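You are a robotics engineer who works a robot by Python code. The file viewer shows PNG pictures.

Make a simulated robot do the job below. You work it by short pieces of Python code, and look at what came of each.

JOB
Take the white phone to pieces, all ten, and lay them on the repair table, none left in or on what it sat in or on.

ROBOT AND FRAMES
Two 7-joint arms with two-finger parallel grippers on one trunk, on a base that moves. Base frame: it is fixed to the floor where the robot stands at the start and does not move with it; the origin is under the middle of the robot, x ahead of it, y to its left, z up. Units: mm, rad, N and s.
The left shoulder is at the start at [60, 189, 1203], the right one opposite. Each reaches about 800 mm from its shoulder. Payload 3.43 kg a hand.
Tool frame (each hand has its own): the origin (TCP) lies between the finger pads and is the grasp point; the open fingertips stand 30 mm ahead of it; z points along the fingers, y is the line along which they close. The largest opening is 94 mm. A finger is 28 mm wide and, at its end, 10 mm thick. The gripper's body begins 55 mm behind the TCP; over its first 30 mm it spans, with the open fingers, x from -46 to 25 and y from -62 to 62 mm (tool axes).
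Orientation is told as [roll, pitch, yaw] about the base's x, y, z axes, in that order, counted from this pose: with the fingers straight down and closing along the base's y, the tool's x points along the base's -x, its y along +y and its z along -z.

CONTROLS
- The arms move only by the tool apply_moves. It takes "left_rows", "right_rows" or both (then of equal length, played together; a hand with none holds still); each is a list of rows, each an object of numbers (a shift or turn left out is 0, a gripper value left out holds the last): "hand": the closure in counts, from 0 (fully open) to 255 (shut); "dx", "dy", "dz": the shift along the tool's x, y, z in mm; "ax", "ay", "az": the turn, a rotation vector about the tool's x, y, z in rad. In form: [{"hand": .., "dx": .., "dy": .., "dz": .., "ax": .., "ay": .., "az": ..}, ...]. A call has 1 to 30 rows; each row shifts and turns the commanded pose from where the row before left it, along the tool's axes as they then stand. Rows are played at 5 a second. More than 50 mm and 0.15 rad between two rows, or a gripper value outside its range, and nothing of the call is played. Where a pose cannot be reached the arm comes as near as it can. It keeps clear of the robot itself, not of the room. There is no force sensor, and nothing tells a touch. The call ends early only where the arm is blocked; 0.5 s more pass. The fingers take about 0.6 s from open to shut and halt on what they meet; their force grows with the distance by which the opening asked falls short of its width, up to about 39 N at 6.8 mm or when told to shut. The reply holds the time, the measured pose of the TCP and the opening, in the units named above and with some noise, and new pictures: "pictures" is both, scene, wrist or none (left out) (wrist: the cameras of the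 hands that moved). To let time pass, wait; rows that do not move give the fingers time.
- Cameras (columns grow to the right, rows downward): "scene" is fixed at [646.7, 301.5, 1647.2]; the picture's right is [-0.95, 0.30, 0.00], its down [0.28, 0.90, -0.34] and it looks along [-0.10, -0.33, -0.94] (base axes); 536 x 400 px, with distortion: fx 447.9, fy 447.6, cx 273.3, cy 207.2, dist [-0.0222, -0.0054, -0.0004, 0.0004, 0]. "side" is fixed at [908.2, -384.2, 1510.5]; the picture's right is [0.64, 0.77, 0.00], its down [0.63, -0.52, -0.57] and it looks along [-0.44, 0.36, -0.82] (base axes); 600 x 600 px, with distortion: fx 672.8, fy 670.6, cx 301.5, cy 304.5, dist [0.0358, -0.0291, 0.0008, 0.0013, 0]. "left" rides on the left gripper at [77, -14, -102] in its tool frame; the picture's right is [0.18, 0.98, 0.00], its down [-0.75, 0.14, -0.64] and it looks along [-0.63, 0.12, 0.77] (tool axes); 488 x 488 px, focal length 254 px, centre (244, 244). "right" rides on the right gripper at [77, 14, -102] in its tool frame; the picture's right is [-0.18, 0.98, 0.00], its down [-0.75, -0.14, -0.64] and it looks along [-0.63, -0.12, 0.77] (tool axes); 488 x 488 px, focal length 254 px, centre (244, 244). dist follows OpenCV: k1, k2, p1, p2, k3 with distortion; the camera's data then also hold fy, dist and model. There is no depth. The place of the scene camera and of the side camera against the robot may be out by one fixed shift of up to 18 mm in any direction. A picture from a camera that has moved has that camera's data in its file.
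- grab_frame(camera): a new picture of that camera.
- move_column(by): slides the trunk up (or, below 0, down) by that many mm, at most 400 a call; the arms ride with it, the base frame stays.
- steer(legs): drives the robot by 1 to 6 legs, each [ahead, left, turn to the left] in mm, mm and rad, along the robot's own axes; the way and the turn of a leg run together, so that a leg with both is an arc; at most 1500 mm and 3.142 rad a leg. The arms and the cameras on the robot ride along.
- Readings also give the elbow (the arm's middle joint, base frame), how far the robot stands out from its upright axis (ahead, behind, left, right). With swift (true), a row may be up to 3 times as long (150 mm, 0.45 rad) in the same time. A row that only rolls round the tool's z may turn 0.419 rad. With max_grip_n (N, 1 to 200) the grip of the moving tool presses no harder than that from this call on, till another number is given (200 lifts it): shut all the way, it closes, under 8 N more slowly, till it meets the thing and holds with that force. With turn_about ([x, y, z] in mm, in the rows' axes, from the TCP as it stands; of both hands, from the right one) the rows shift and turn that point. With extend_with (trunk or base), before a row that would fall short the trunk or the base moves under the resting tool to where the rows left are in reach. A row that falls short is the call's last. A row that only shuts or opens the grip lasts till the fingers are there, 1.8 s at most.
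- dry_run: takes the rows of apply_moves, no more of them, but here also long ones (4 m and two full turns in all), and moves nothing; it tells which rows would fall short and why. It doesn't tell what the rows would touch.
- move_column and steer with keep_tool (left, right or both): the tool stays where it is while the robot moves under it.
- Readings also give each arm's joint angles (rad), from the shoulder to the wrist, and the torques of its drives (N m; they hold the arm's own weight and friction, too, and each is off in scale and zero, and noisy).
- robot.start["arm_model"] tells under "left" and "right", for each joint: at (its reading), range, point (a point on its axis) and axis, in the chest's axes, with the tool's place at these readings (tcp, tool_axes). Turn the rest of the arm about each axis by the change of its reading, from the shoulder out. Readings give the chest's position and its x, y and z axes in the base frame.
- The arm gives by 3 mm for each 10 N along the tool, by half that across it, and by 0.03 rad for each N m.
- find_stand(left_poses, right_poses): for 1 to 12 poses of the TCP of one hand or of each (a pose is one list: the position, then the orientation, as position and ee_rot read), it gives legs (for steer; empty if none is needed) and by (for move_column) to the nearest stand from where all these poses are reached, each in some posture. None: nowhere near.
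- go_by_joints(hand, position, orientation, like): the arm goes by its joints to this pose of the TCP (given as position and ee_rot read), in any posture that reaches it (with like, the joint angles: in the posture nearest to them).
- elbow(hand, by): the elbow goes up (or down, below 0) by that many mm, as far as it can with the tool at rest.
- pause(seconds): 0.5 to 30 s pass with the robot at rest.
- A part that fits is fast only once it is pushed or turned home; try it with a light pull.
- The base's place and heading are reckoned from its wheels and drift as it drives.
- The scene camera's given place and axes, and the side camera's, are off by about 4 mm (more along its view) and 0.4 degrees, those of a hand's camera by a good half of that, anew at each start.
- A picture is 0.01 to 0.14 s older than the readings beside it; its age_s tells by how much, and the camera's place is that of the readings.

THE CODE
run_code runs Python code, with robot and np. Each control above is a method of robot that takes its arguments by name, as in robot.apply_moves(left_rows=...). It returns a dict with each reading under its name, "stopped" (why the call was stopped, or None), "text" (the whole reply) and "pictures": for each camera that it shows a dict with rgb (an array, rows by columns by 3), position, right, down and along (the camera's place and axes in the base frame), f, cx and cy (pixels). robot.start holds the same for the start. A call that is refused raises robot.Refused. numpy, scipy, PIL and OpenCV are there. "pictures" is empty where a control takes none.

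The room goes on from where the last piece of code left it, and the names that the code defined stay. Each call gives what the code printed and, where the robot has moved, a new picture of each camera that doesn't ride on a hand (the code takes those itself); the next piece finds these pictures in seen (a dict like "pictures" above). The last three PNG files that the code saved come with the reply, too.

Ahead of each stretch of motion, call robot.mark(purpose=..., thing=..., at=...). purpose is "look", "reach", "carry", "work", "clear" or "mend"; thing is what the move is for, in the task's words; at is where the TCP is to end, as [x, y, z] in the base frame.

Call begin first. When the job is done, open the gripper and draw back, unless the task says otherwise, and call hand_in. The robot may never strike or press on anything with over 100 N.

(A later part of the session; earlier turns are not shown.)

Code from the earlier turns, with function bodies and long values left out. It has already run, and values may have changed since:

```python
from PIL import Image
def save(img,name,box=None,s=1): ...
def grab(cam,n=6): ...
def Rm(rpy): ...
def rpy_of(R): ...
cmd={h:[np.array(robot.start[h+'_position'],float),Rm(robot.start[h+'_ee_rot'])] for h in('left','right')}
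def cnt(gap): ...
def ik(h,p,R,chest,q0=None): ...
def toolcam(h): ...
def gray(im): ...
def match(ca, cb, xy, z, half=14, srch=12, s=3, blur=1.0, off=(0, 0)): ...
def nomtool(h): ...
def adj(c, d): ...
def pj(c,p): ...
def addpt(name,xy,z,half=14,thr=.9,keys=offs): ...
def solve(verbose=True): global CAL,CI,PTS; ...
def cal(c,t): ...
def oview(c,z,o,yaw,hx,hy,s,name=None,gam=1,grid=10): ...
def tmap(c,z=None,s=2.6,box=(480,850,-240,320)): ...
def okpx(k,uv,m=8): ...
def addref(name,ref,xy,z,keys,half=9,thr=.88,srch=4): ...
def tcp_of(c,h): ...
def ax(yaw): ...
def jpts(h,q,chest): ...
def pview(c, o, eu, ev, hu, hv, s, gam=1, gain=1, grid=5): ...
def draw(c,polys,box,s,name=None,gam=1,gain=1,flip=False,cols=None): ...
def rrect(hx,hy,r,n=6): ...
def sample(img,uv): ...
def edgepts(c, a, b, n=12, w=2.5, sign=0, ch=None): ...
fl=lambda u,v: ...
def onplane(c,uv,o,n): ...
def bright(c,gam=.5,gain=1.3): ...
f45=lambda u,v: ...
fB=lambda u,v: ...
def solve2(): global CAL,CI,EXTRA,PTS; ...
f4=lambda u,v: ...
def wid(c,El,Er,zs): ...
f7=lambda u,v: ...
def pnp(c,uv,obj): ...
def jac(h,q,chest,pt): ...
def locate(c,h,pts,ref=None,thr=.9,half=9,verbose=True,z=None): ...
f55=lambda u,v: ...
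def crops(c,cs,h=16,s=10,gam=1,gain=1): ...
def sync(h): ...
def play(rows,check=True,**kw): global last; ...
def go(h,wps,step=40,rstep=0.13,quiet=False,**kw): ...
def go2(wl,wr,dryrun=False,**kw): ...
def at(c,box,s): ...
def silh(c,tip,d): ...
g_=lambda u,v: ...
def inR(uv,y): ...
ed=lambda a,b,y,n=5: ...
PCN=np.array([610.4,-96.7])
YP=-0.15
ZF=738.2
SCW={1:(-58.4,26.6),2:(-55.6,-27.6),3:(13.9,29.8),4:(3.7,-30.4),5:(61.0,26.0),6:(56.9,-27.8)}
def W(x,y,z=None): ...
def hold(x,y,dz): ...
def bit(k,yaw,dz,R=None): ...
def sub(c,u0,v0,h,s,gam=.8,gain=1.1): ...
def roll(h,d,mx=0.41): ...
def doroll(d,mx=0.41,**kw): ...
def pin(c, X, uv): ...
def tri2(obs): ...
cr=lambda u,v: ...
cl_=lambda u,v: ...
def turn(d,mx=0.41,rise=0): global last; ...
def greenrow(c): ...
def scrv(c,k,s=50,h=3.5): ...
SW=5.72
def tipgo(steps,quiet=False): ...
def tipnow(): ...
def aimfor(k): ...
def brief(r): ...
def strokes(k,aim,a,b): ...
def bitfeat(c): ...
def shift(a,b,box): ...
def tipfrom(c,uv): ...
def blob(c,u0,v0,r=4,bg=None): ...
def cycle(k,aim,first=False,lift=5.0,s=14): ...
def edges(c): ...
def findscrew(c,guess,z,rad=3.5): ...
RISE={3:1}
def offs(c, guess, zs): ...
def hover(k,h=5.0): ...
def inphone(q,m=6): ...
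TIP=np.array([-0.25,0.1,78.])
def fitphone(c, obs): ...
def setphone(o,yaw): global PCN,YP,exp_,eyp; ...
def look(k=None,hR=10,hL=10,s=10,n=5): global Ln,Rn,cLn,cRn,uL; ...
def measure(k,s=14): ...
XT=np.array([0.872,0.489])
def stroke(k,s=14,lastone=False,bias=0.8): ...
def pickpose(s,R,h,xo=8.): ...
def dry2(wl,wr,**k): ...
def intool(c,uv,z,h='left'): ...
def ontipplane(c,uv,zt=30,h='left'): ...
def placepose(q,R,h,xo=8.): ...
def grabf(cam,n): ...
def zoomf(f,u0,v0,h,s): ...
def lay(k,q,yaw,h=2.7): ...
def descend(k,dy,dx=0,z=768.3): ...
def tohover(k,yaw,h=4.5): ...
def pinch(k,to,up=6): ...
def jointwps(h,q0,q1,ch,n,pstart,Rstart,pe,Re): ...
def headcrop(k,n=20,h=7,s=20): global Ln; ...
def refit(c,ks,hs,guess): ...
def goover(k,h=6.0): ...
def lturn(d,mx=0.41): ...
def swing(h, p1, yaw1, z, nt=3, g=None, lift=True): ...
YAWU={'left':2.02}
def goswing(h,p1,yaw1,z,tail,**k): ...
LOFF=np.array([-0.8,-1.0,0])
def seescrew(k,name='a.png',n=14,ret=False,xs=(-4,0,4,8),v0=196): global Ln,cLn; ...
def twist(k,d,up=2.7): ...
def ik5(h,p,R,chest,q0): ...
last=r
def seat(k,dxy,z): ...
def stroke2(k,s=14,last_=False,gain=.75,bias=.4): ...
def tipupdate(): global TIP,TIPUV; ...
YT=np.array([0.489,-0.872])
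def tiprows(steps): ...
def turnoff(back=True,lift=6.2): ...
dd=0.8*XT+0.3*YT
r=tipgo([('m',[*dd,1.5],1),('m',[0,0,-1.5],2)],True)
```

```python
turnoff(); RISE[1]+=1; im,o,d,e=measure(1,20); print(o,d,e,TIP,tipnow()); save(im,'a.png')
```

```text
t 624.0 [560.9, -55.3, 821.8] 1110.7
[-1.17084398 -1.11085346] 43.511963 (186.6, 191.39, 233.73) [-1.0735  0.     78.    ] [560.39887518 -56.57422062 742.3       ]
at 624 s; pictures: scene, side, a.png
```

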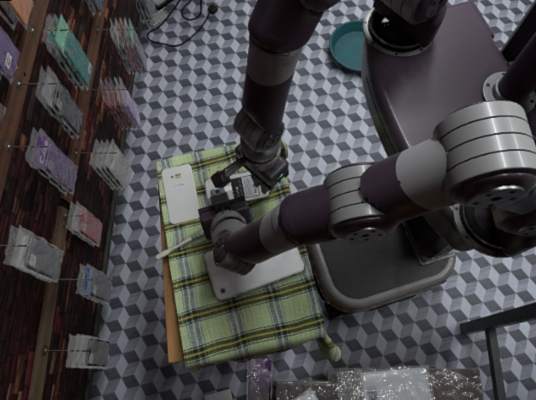

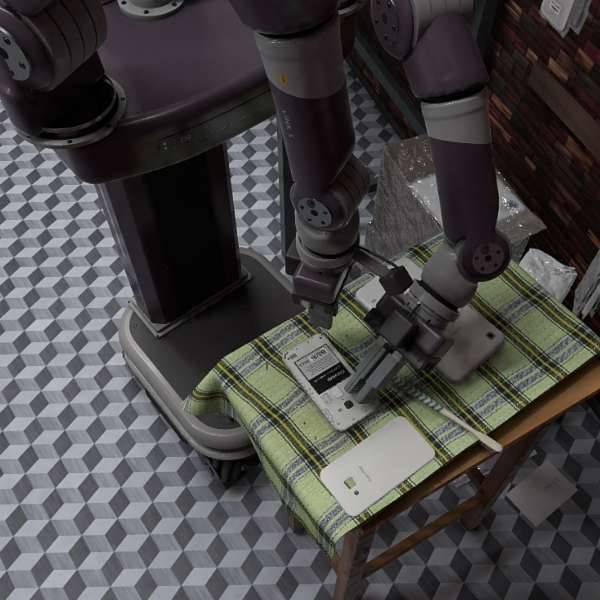

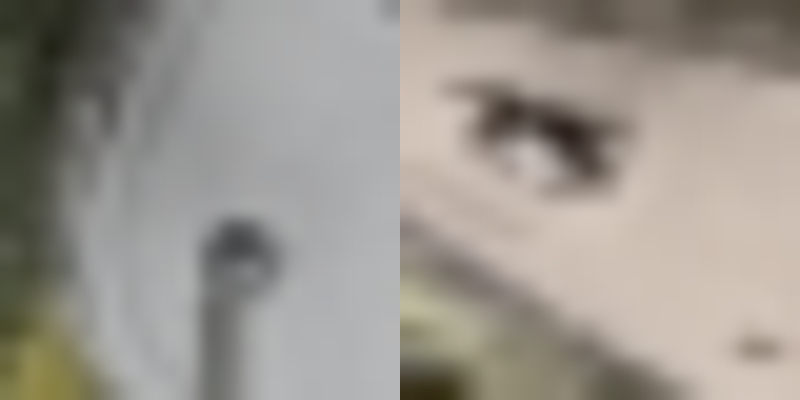

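```python
save(seat(1,0.8*o+0.5*XT+0.2*YT,736.3),'a.png')
```

```text
[-0.08, -10.59, -5.83, -1.72, 0.18, -0.11, -0.16] [559.7, -56.3, 818.3] [560.  -57.4 736.3]
at 625 s; pictures: scene, side, a.png
```

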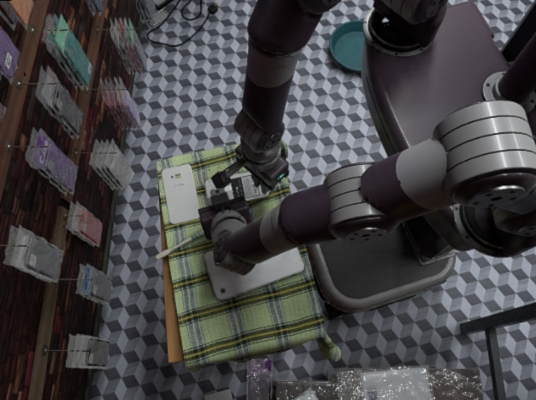

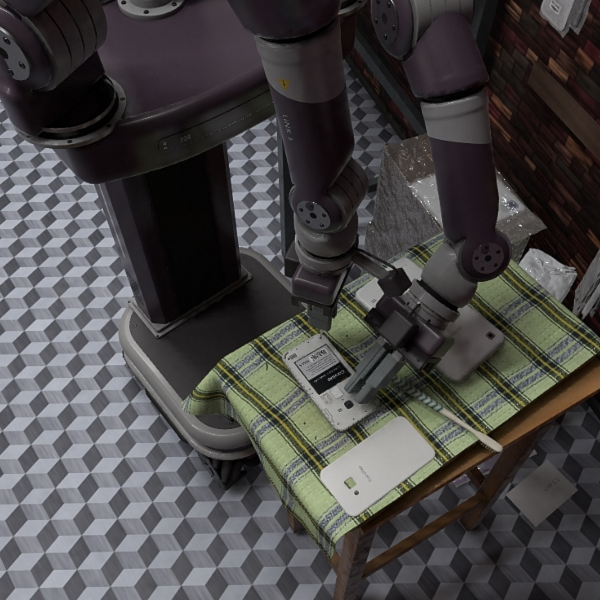

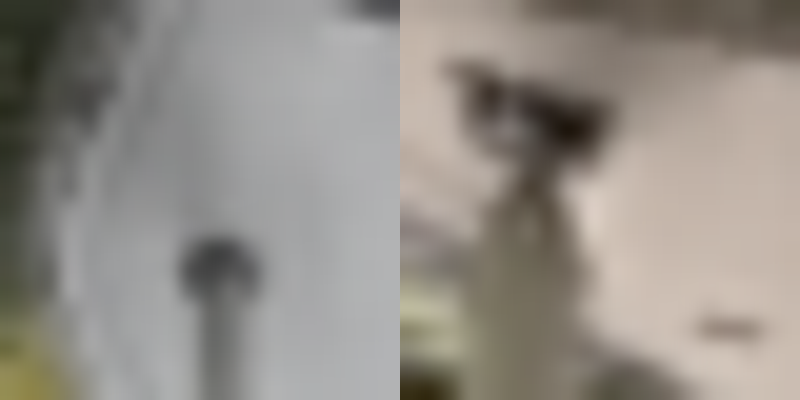

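```python
turnoff(); RISE[1]+=1; im,o,d,e=measure(1,20); print(o,d,e,TIP,tipnow())
assert d>15 and np.linalg.norm(o)<4
im2=seat(1,0.8*o+0.6*XT+0.2*YT,736.4); save(np.vstack([im,im2]),'a.png')
```

```text
t 632.1 [559.7, -55.8, 820.7] 1110.7
[-0.20259765 -0.72321059] 44.73947 (186.57, 191.19, 233.82) [-0.979  0.    78.   ] [560.07840077 -57.34653934 742.5       ]
[0.77, -10.21, -5.04, -1.44, 0.04, -0.11, -0.06] [562.3, -56.6, 816.7] [560.5 -57.8 736.4]
at 633 s; pictures: scene, side, a.png
```

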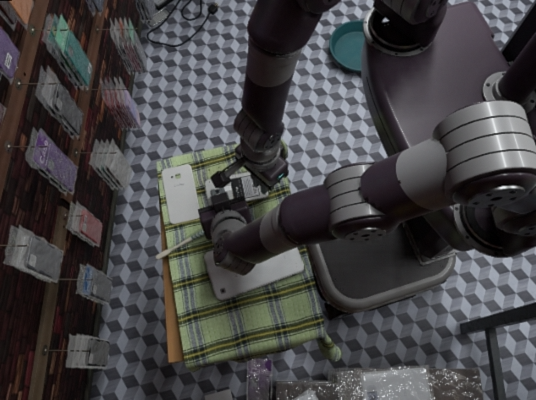

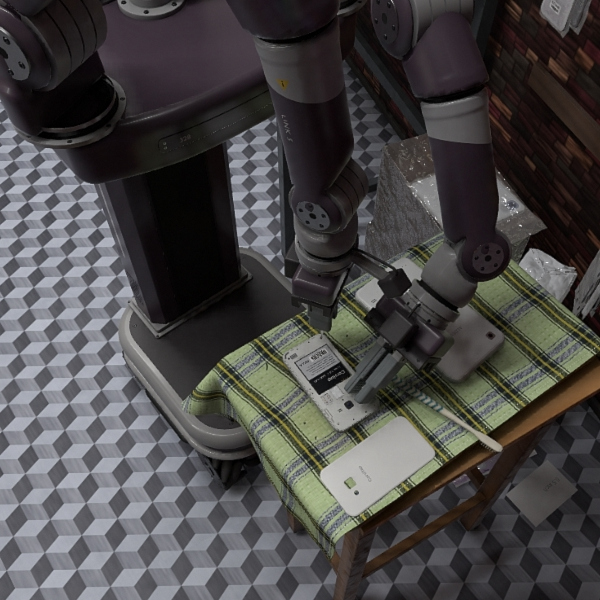

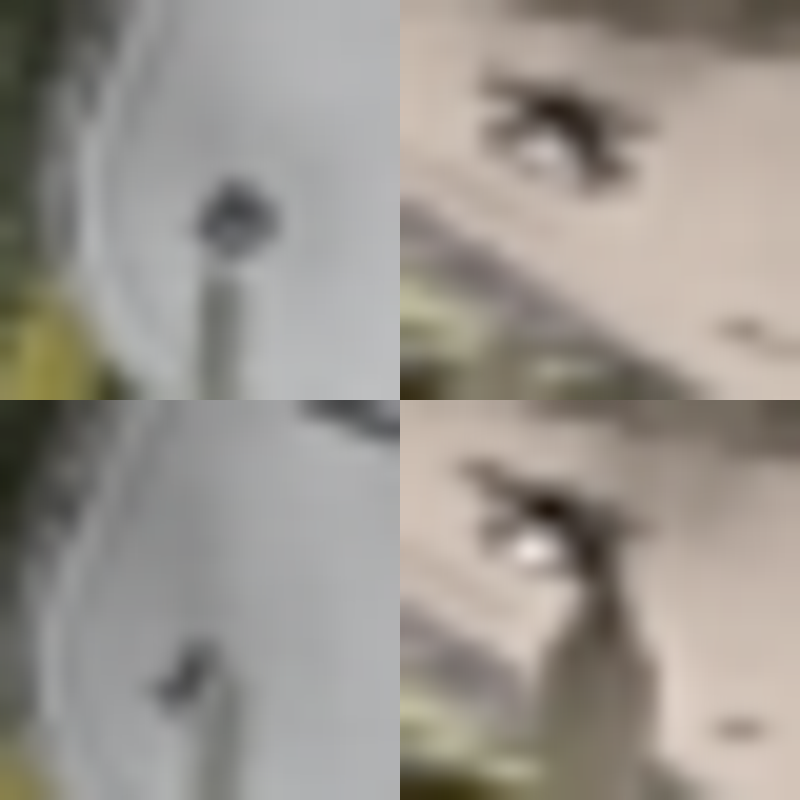

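```python
dd=-0.15*XT-0.7*YT
r=tipgo([('m',[*dd,1.5],1),('m',[0,0,-1.5],2)],True); print(r['right_joint torques'],r['right_position'],tipnow())
save(look(1,s=20,n=12),'a.png')
```

```text
[0.78, -10.18, -5.25, -1.33, -0.03, 0.06, -0.04] [562.7, -55.9, 817.0] [560.06422265 -57.26905782 736.4       ]
at 634 s; pictures: scene, side, a.png
```

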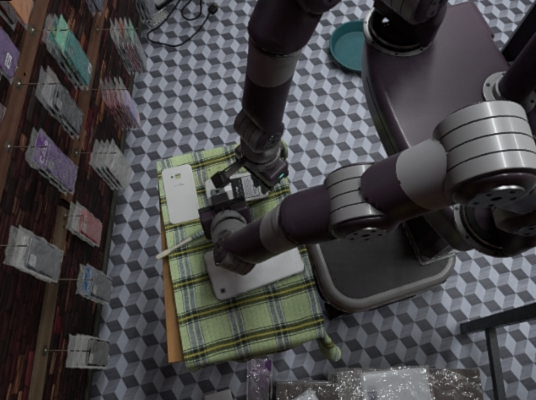

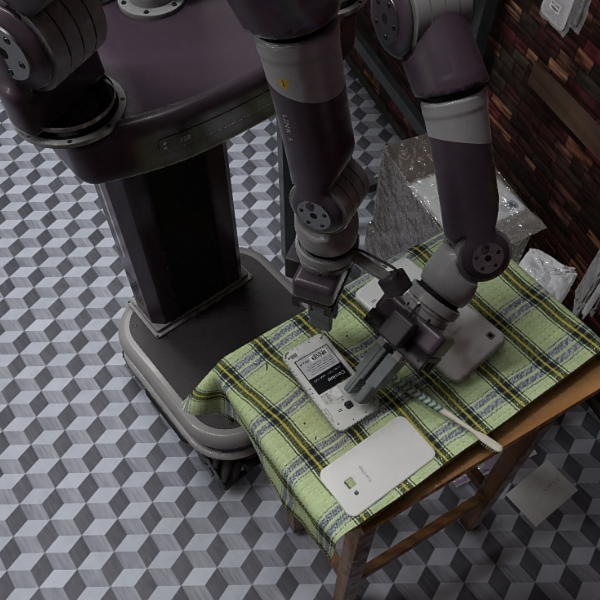

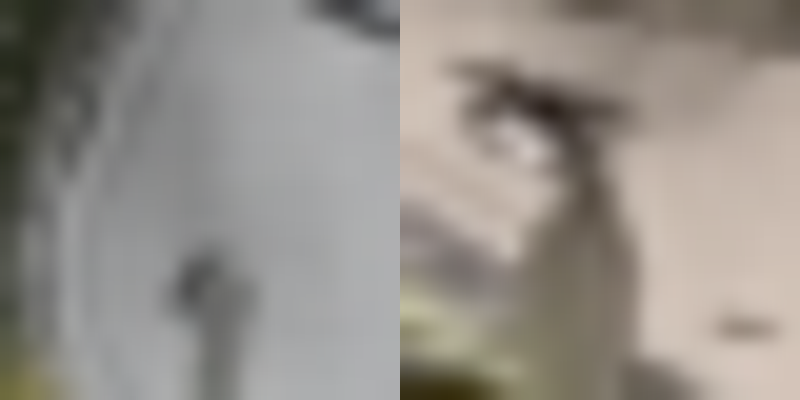

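```python
dd=-0.4*XT-0.3*YT
r=tipgo([('m',[*dd,0],1,0.3),('r',SW-0.59),('m',[0,0,6.2],2,0.29)],True); r=tipgo([('r',-SW)],True)
RISE[1]+=1; im,o,d,e=measure(1,20); print(o,d,e,TIP,tipnow()); save(im,'a.png')
```

```text
[-0.07662759  0.5012583 ] 49.31681 (186.51, 191.15, 233.89) [-0.9055  0.     78.    ] [559.63281214 -57.16707467 742.6       ]
at 642 s; pictures: scene, side, a.png
```

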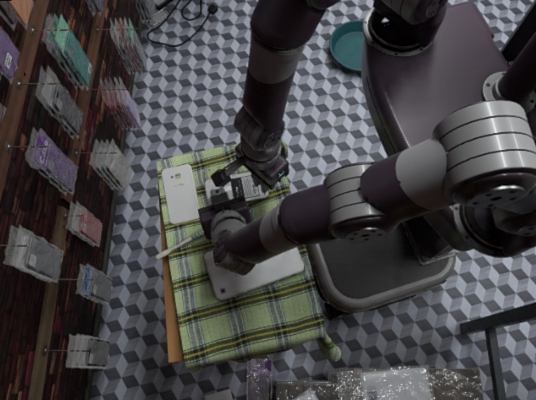

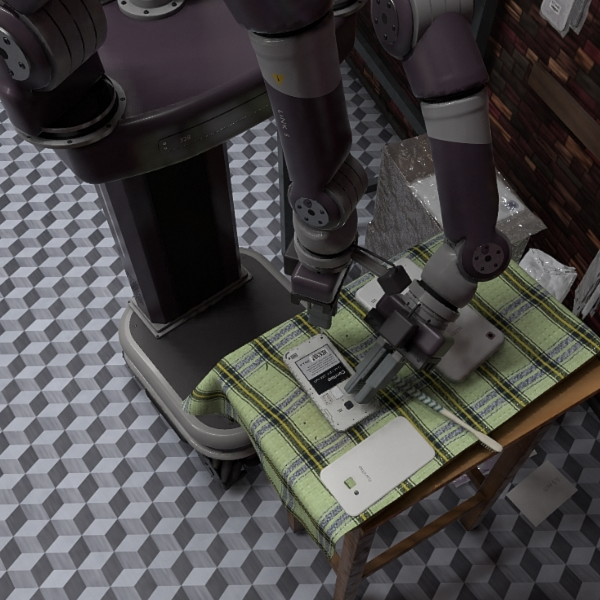

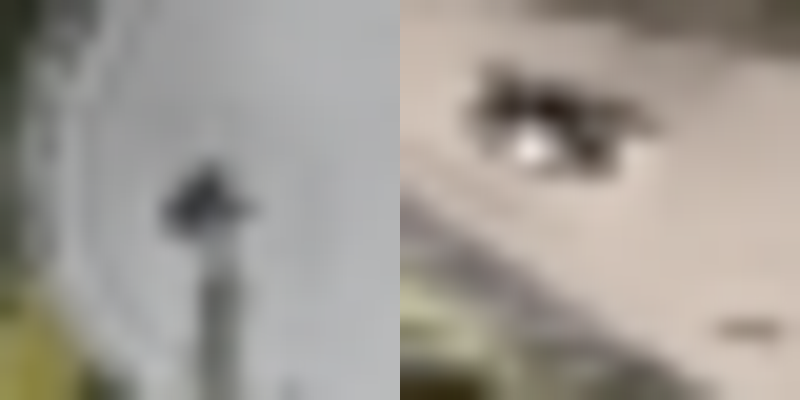

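```python
save(seat(1,0.6*o+0.2*XT+0.1*YT,736.7),'a.png')
```

```text
[-0.1, -9.62, -5.66, -1.88, 0.11, -0.01, -0.12] [560.4, -57.3, 817.8] [559.8 -56.9 736.7]
at 643 s; pictures: scene, side, a.png
```

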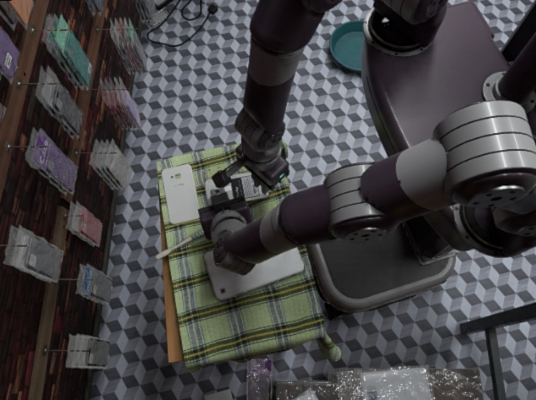

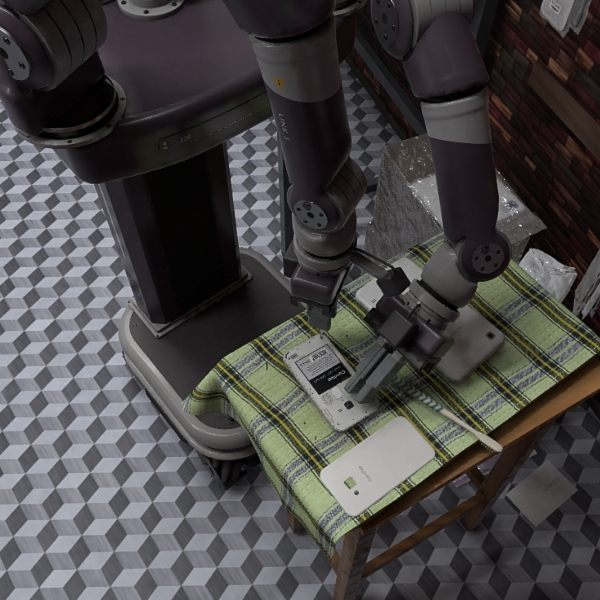

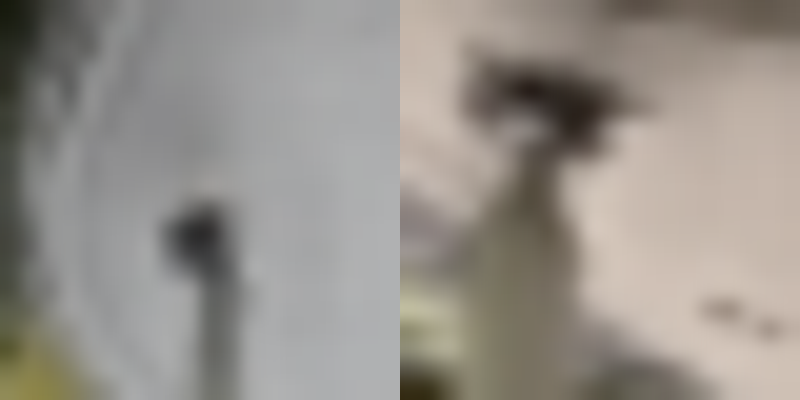

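```python
dd=0.7*XT-0.5*YT
r=tipgo([('m',[*dd,1.5],1),('m',[0,0,-1.6],2)],True); print(r['right_joint torques'],r['right_position'],tipnow())
save(look(1,s=20,n=12),'a.png')
```

```text
[0.89, -10.17, -6.03, -2.28, -0.05, 0.1, -0.02] [560.1, -54.9, 817.4] [560.17603558 -56.07741969 736.6       ]
at 644 s; pictures: scene, side, a.png
```

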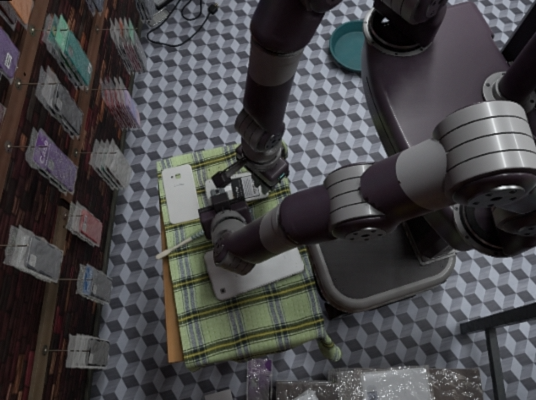

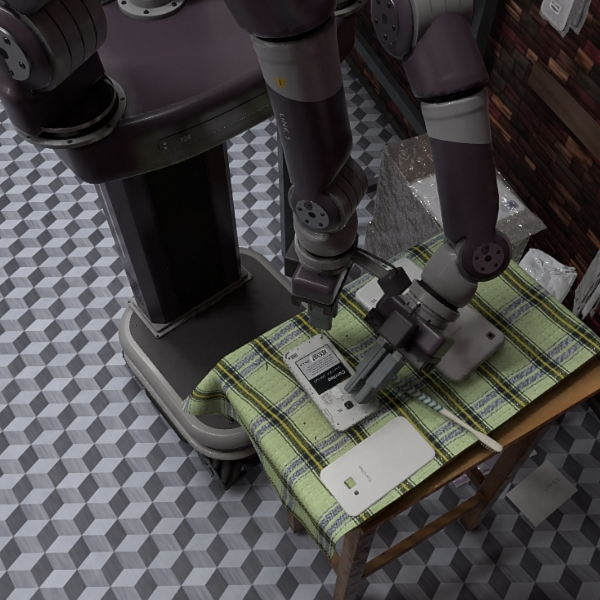

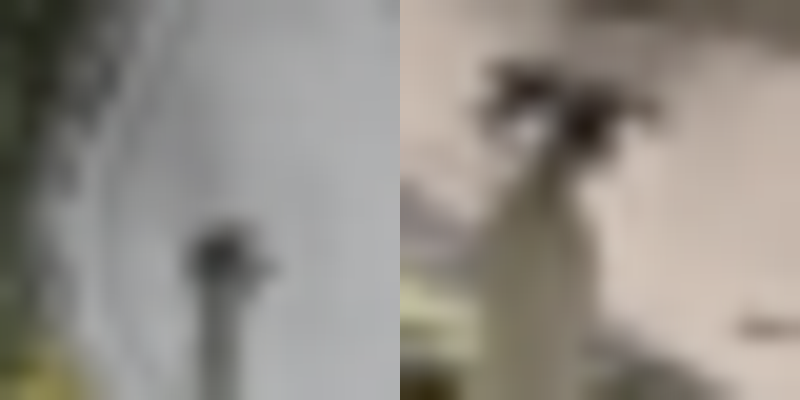

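```python
turnoff(back=False); RISE[1]+=1
f=grabf('left',12); Ln=grab('left',4); cLn=cal(Ln,'left')
u1=pj(cLn,W(*SCW[1]))[0].round().astype(int); u2=pj(cLn,W(*SCW[2]))[0].round().astype(int); print(u1,u2,cmd['right'][0],rpy_of(cmd['right'][1]))
save(np.hstack([zoomf(f,u1[0],u1[1]+5,12,20),zoomf(f,u2[0],u2[1]+5,12,20)]),'a.png'); save(grab('right',4),'b.png')
```

```text
t 647.4 [560.4, -54.8, 822.1] 1110.6
[ 46 137] [ 96 169] [561.08033072 -56.12411612 820.8       ] [0.   0.   3.09]
Traceback (most recent call last):
  File "code212", line 4, in <module>
    save(np.hstack([zoomf(f,u1[0],u1[1]+5,12,20),zoomf(f,u2[0],u2[1]+5,12,20)]),'a.png'); save(grab('right',4),'b.png')
                                                                                          ~~~~^^^^^^^^^^^^^^^^^^^^^^^^^
  File "code1", line 10, in save
    im=Image.fromarray(img)
AttributeError: 'dict' object has no attribute '__array_interface__'
at 647 s; pictures: scene, side, a.png
```

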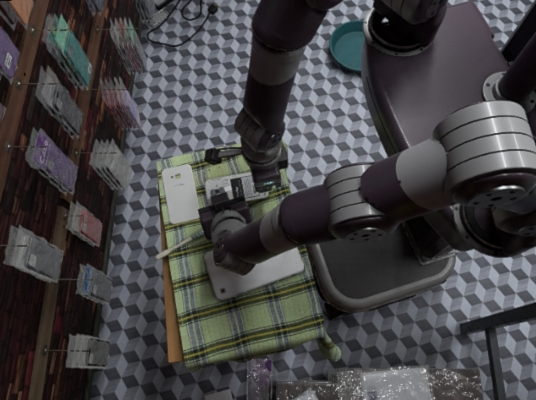

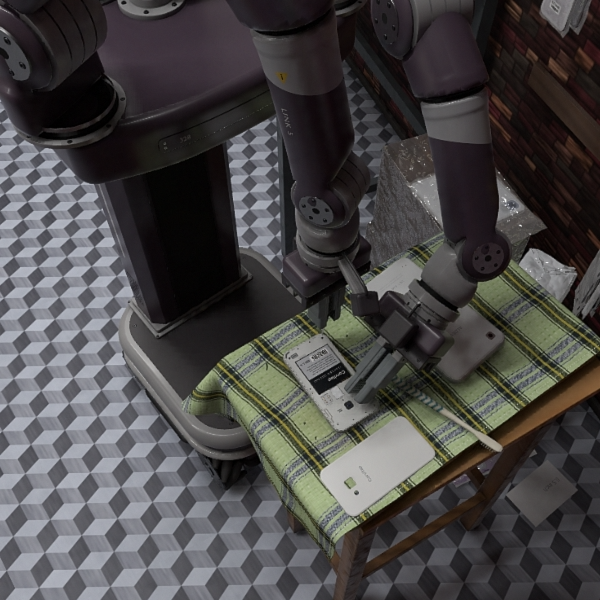

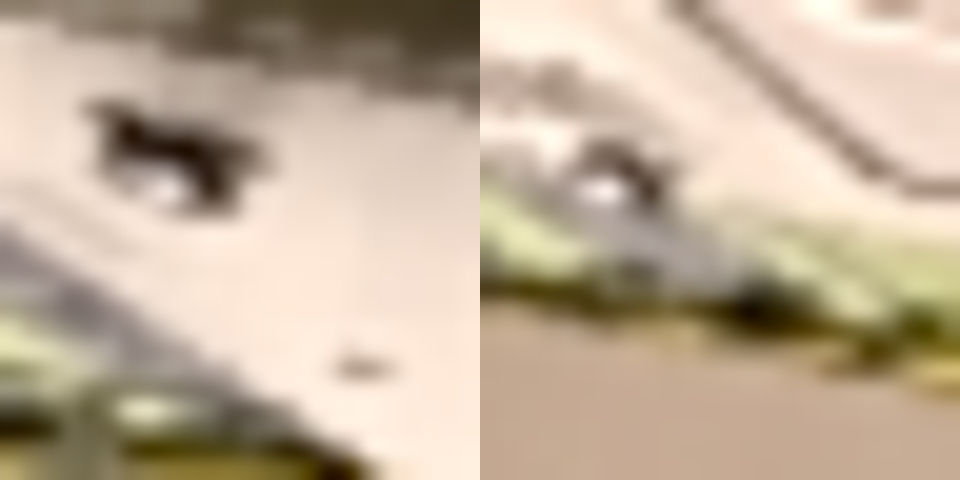

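```python
Rn=grab('right',8); cRn=cal(Rn,'right'); save(bright(Rn,.7,1.2),'b.png')
```

```text
at 647 s; pictures: b.png
```

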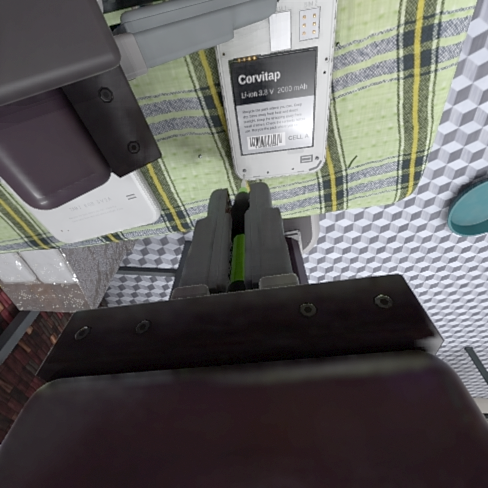

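```python
f=grabf('right',14); save(zoomf(f,295,150,75,7),'a.png')
for k in (1,2): print(k,pj(cRn,W(*SCW[k],ZF+1.2)))
oview(cRn,ZF,PCN,YP,80,70,6,'b.png',gam=.8); print(PCN,YP)
```

```text
1 [[250.99833909 172.47353471]]
2 [[323.19431318 157.06060046]]
[613.7 -89.6] -0.066
at 647 s; pictures: a.png, b.png
```

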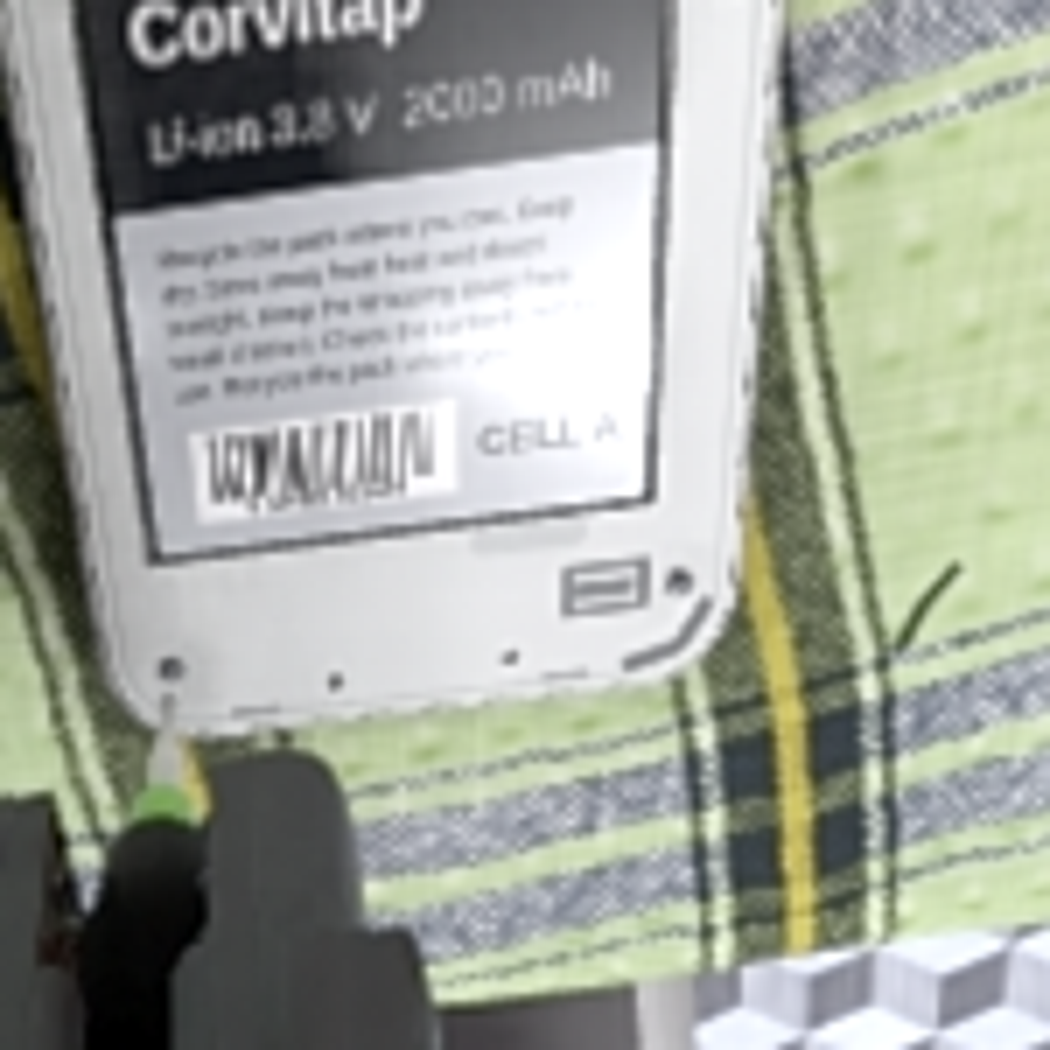

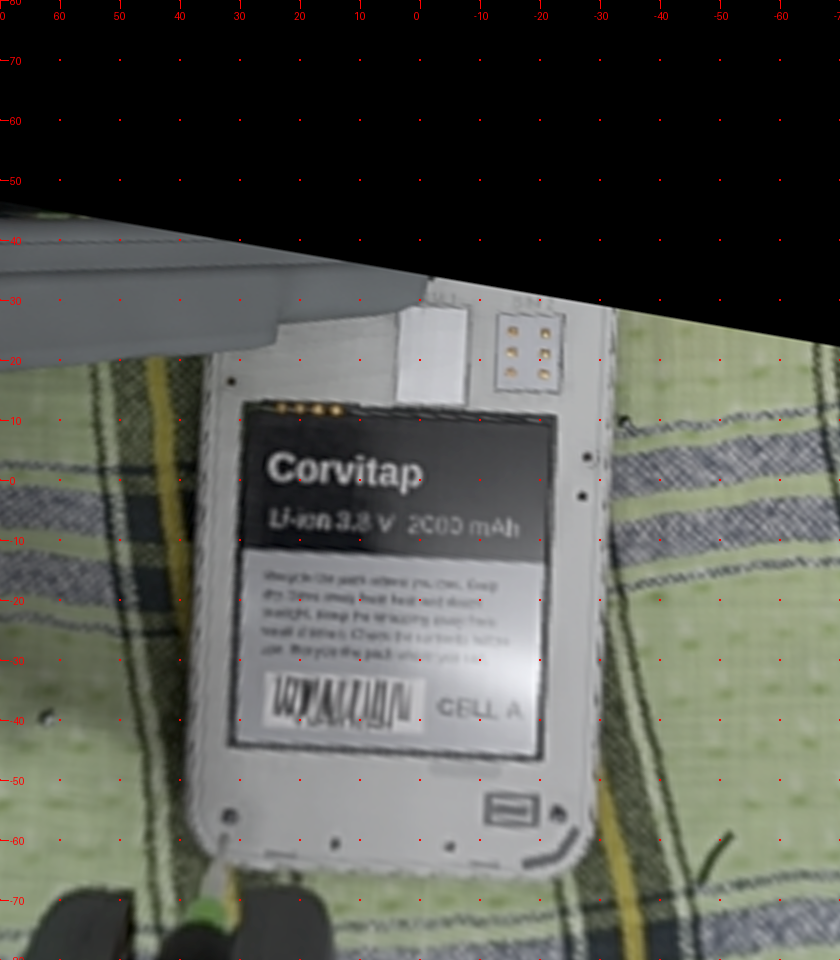

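```python
refit(cRn,[1,2,3,4],[1.2,1.2,0,0],[(-56.2,31.6),(-55.6,-23),(16.5,31.4),(3.9,-27.9)])
print(W(*SCW[1]),W(*SCW[2]),last['left_joint angles'] if 'left_joint angles' in last else last.keys())
pl=cmd['left'][0]; pr=cmd['right'][0]
YL=-1.65; Rv=Rm([0,0,YL]); hov=pickpose(W(*SCW[1])+LOFF,Rv,5.1); print(hov)
wl=[dict(n=2),dict(p=pl+[0,0,12],n=3),dict(p=hov+[0,0,9],R=Rv,g=cnt(8)),dict(p=hov,n=2)]
wr=[dict(p=pr+[0,0,12]),dict(p=[670,-290,832],R=Rm([0,0,2.4]),step=45,rstep=.145)]
go2(wl,wr,dryrun=True)
```

```text
centre [615.3 -87.2] yaw -0.108 res [[0.1, 0.2], [0.1, -0.1], [-0.2, -0.2], [0.0, 0.1]]
[560.10761611 -54.49242615 738.2       ] [ 557.0353245  -108.67767344  738.2       ] [-0.229, 0.792, 1.37, 0.391, 1.312, 0.883, -2.379]
[558.674649   -63.46734638 773.3       ]
14 every row is in reach
at 647 s; pictures: scene, side
```

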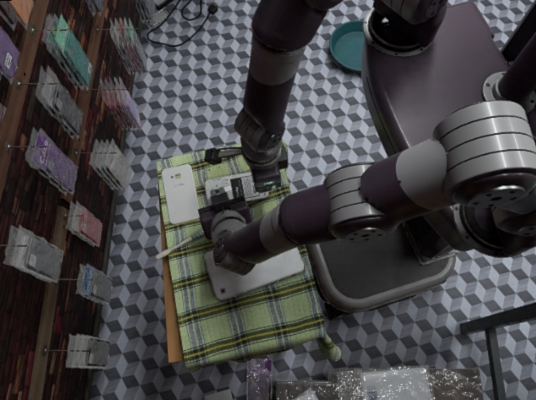

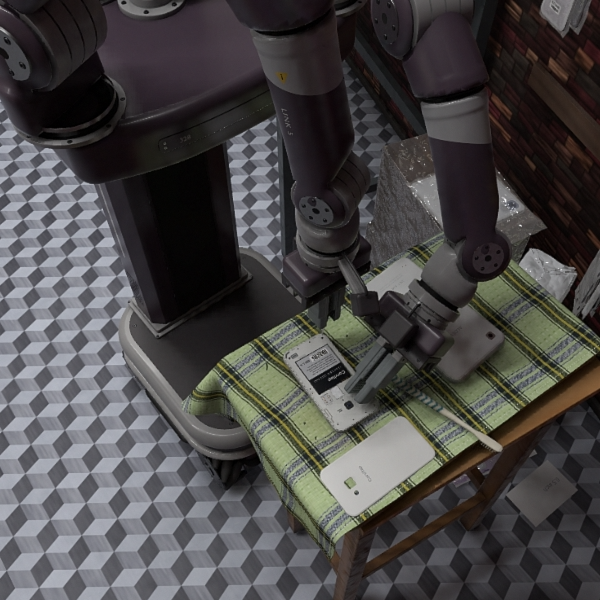

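```python
robot.mark(purpose="reach",thing="screw 1",at=[float(v) for v in hov-[0,0,5]])
r=go2(wl,wr); YAWU['left']=YL; YAWU['right']=2.4; print(r['left_joint angles']); seescrew(1)
```

```text
left pos [558.5, -62.6, 772.2] rot [0.002, -0.007, -1.653] gap 7.9 | cmd [558.7 -63.5 773.3] [ 0.    0.   -1.65] 233 | tq [0.23, -14.0, -9.23, -2.4, -0.05, -0.1, -0.02]
right pos [667.5, -290.8, 832.5] rot [0.0, 0.0, 2.399] gap 11.0 | cmd [ 670. -290.  832.] [0.  0.  2.4] 255 | tq [0.22, -13.89, -8.26, -3.88, -0.05, -0.1, -0.02]
t 651.3 stopped None
[-0.696, 0.562, 1.023, 1.121, 0.009, 0.428, -0.965]
tcp [558.6 -62.4 771.1]
at 651 s; pictures: scene, side, a.png
```

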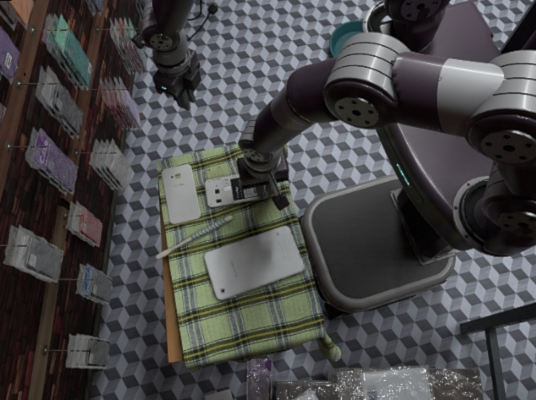

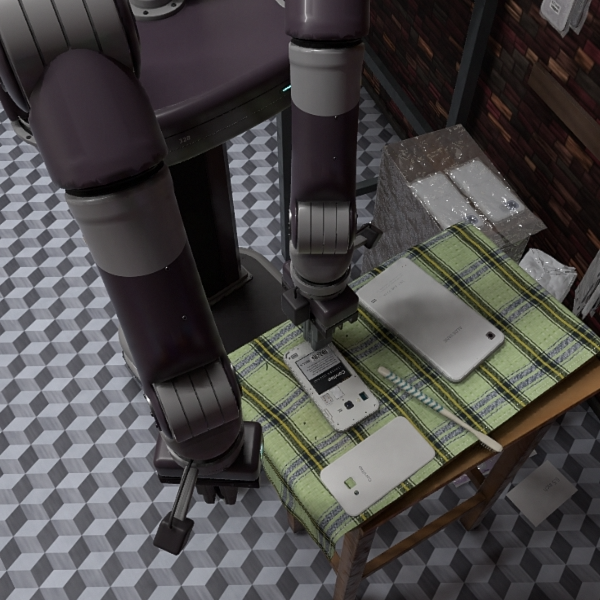

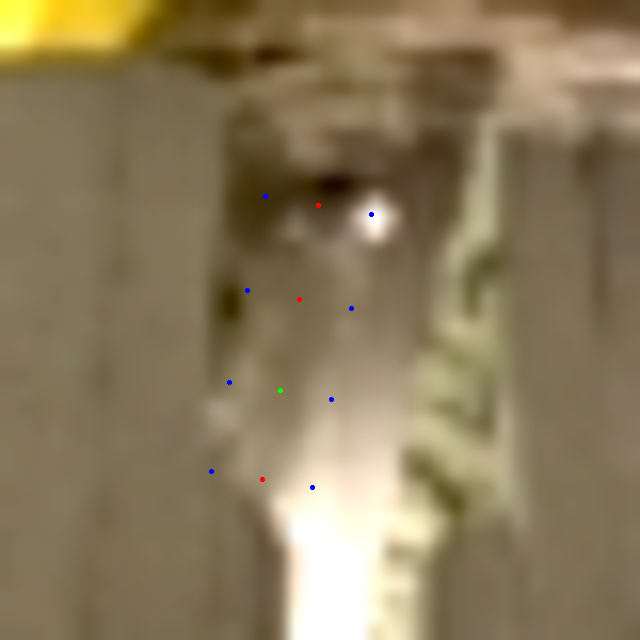

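```python
descend(1,0.4,0,768.1)
```

```text
left pos [558.7, -64.4, 768.2] rot [0.004, -0.007, -1.653] gap 7.8 | cmd [559.1 -63.5 768.1] [ 0.    0.   -1.65] 233 | tq [0.23, -12.16, -8.21, -2.0, -0.03, 0.05, -0.04]
t 652.4 stopped None
tcp [559.  -65.4 767.8]
at 652 s; pictures: scene, side, a.png
```

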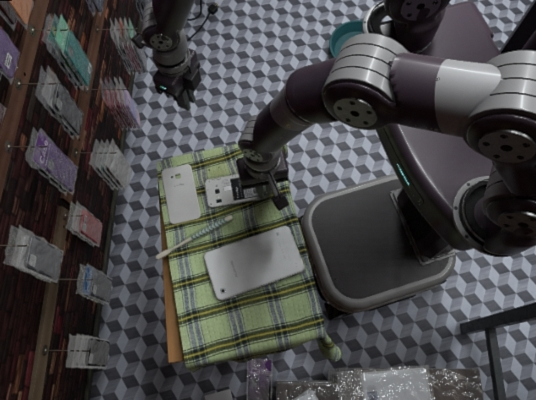

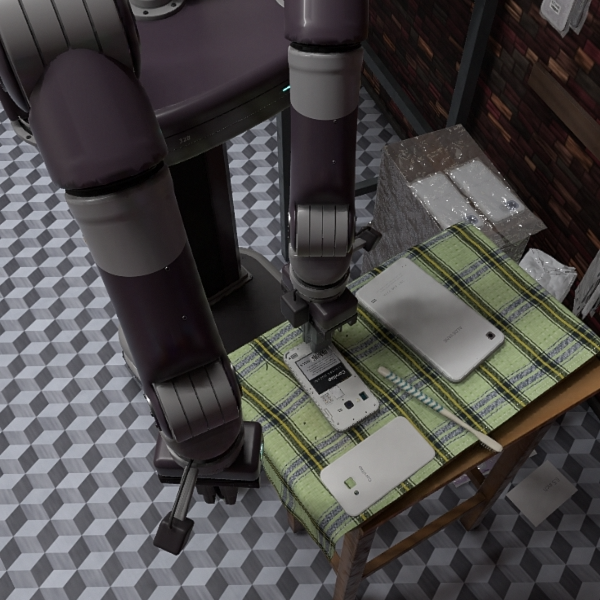

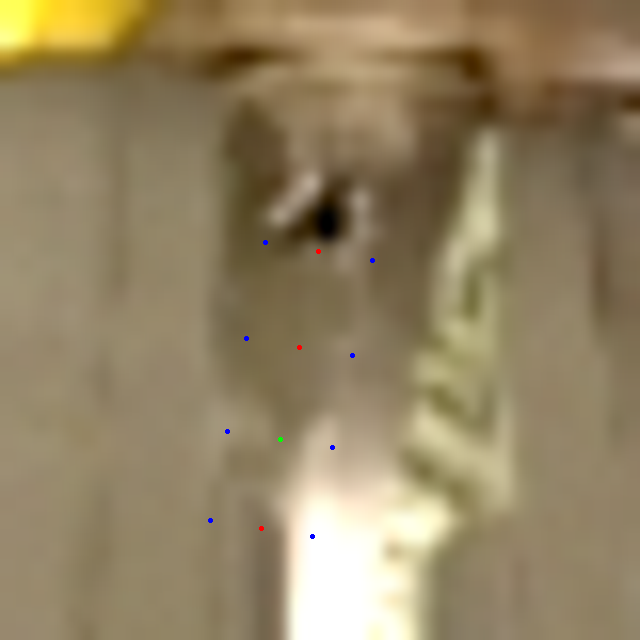

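```python
s0=grabf('side',8); l0=grab('left',6)
r=pinch(1,(552,-22),4)
s1=grabf('side',8); l1=grab('left',6)
save(np.hstack([zoomf(s0,320,370,60,5),zoomf(s1,320,370,60,5)]),'b.png')
save(np.vstack([np.array(Image.fromarray(bright(c,.7,1.2)).crop((130,110,370,230)).resize((960,480),Image.BICUBIC)) for c in (l0,l1)]),'c.png')
```

```text
left pos [558.7, -64.7, 768.2] rot [0.007, -0.002, -1.653] gap 1.2 | cmd [559.1 -63.5 768.1] [ 0.    0.   -1.65] 255 | tq [-0.06, -11.13, -7.44, -1.75, -0.06, -0.04, -0.03]
t 653.7 stopped None
tcp [559.  -65.6 768.2]
left pos [558.4, -63.4, 770.4] rot [0.005, 0.001, -1.652] gap 1.6 | cmd [559.1 -63.5 772.1] [ 0.    0.   -1.65] 255 | tq [0.18, -13.89, -9.11, -2.23, -0.1, -0.05, -0.02]
t 654.6 stopped None
tcp [558.3 -62.8 770.4]
at 655 s; pictures: scene, side, a.png, b.png, c.png
```

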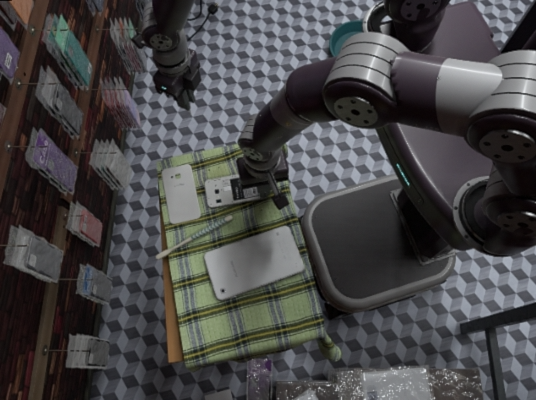

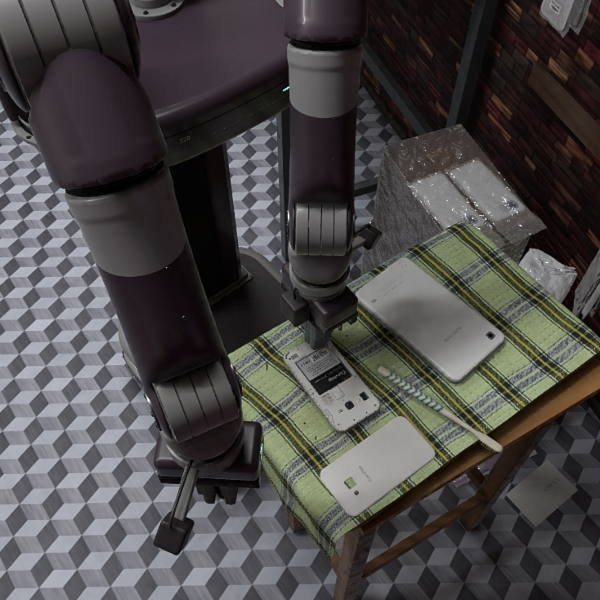

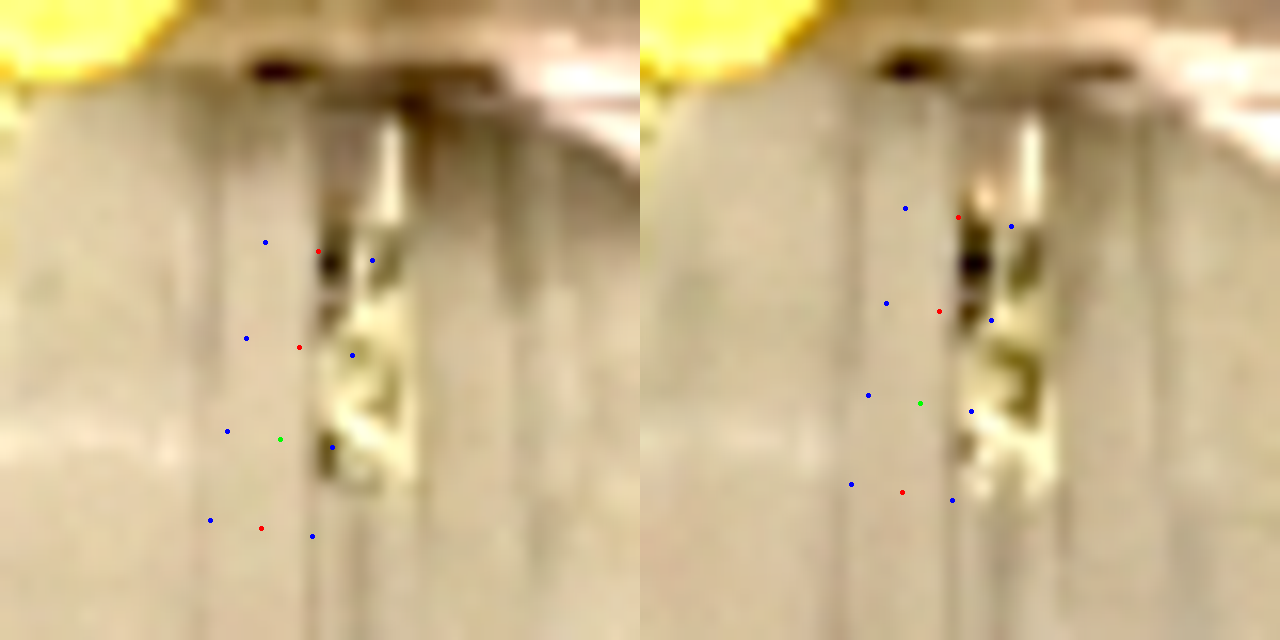

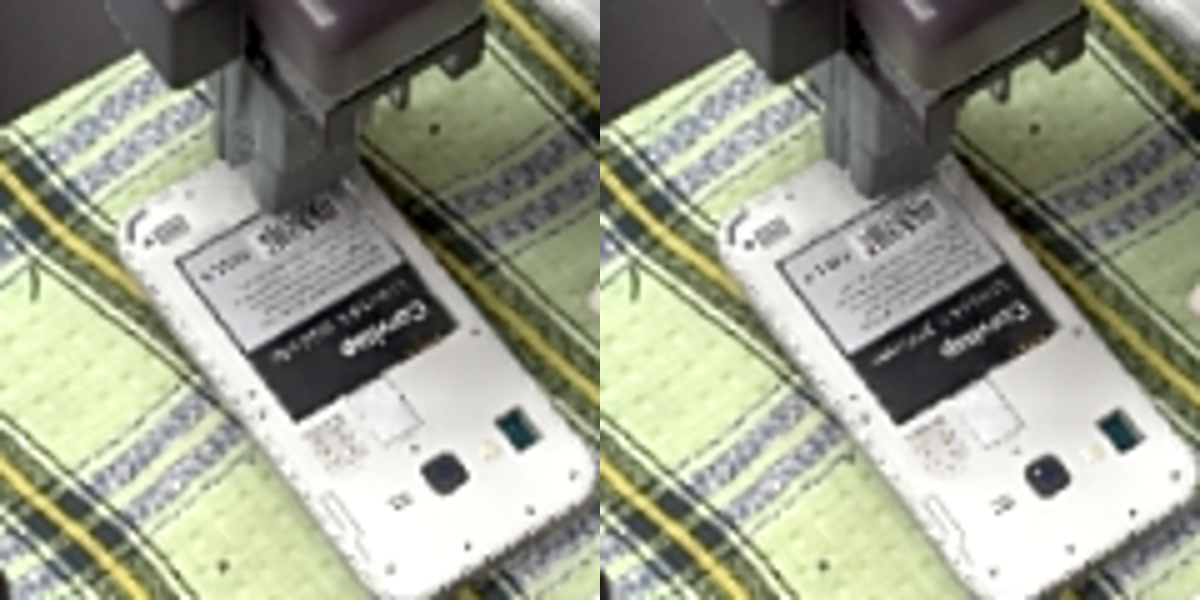

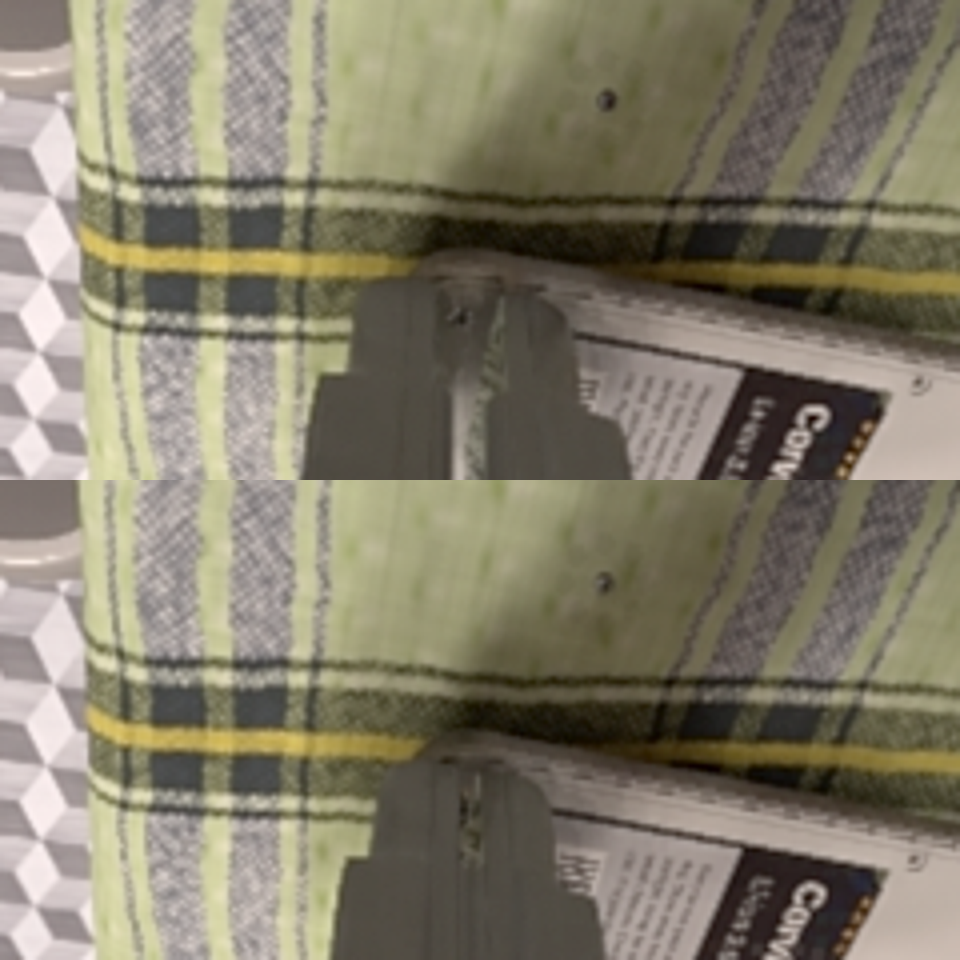

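```python
SP=np.array([8.5,0,30.])
robot.mark(purpose="work",thing="turn screw 1 out with the fingers",at=[float(v) for v in cmd['left'][0]])
r=lturn(1.75,0.147); YAWU['left']+=1.75; print(r['left_joint angles'])
s2=grabf('side',8); l2=grab('left',6)
save(np.hstack([zoomf(s0,320,370,60,5),zoomf(s2,320,370,60,5)]),'b.png')
save(np.array(Image.fromarray(bright(l2,.7,1.2)).crop((130,80,370,230)).resize((960,600),Image.BICUBIC)),'c.png')
```

```text
left pos [569.5, -54.6, 772.4] rot [0.001, 0.0, 0.101] gap 1.6 | cmd [568.2 -54.2 772.1] [0.  0.  0.1] 255 | tq [0.06, -14.7, -9.05, -2.11, -0.05, -0.08, -0.06]
t 657.4 stopped None
[-0.667, 0.588, 0.983, 1.133, -0.005, 0.438, 0.768]
at 657 s; pictures: scene, side, b.png, c.png
```

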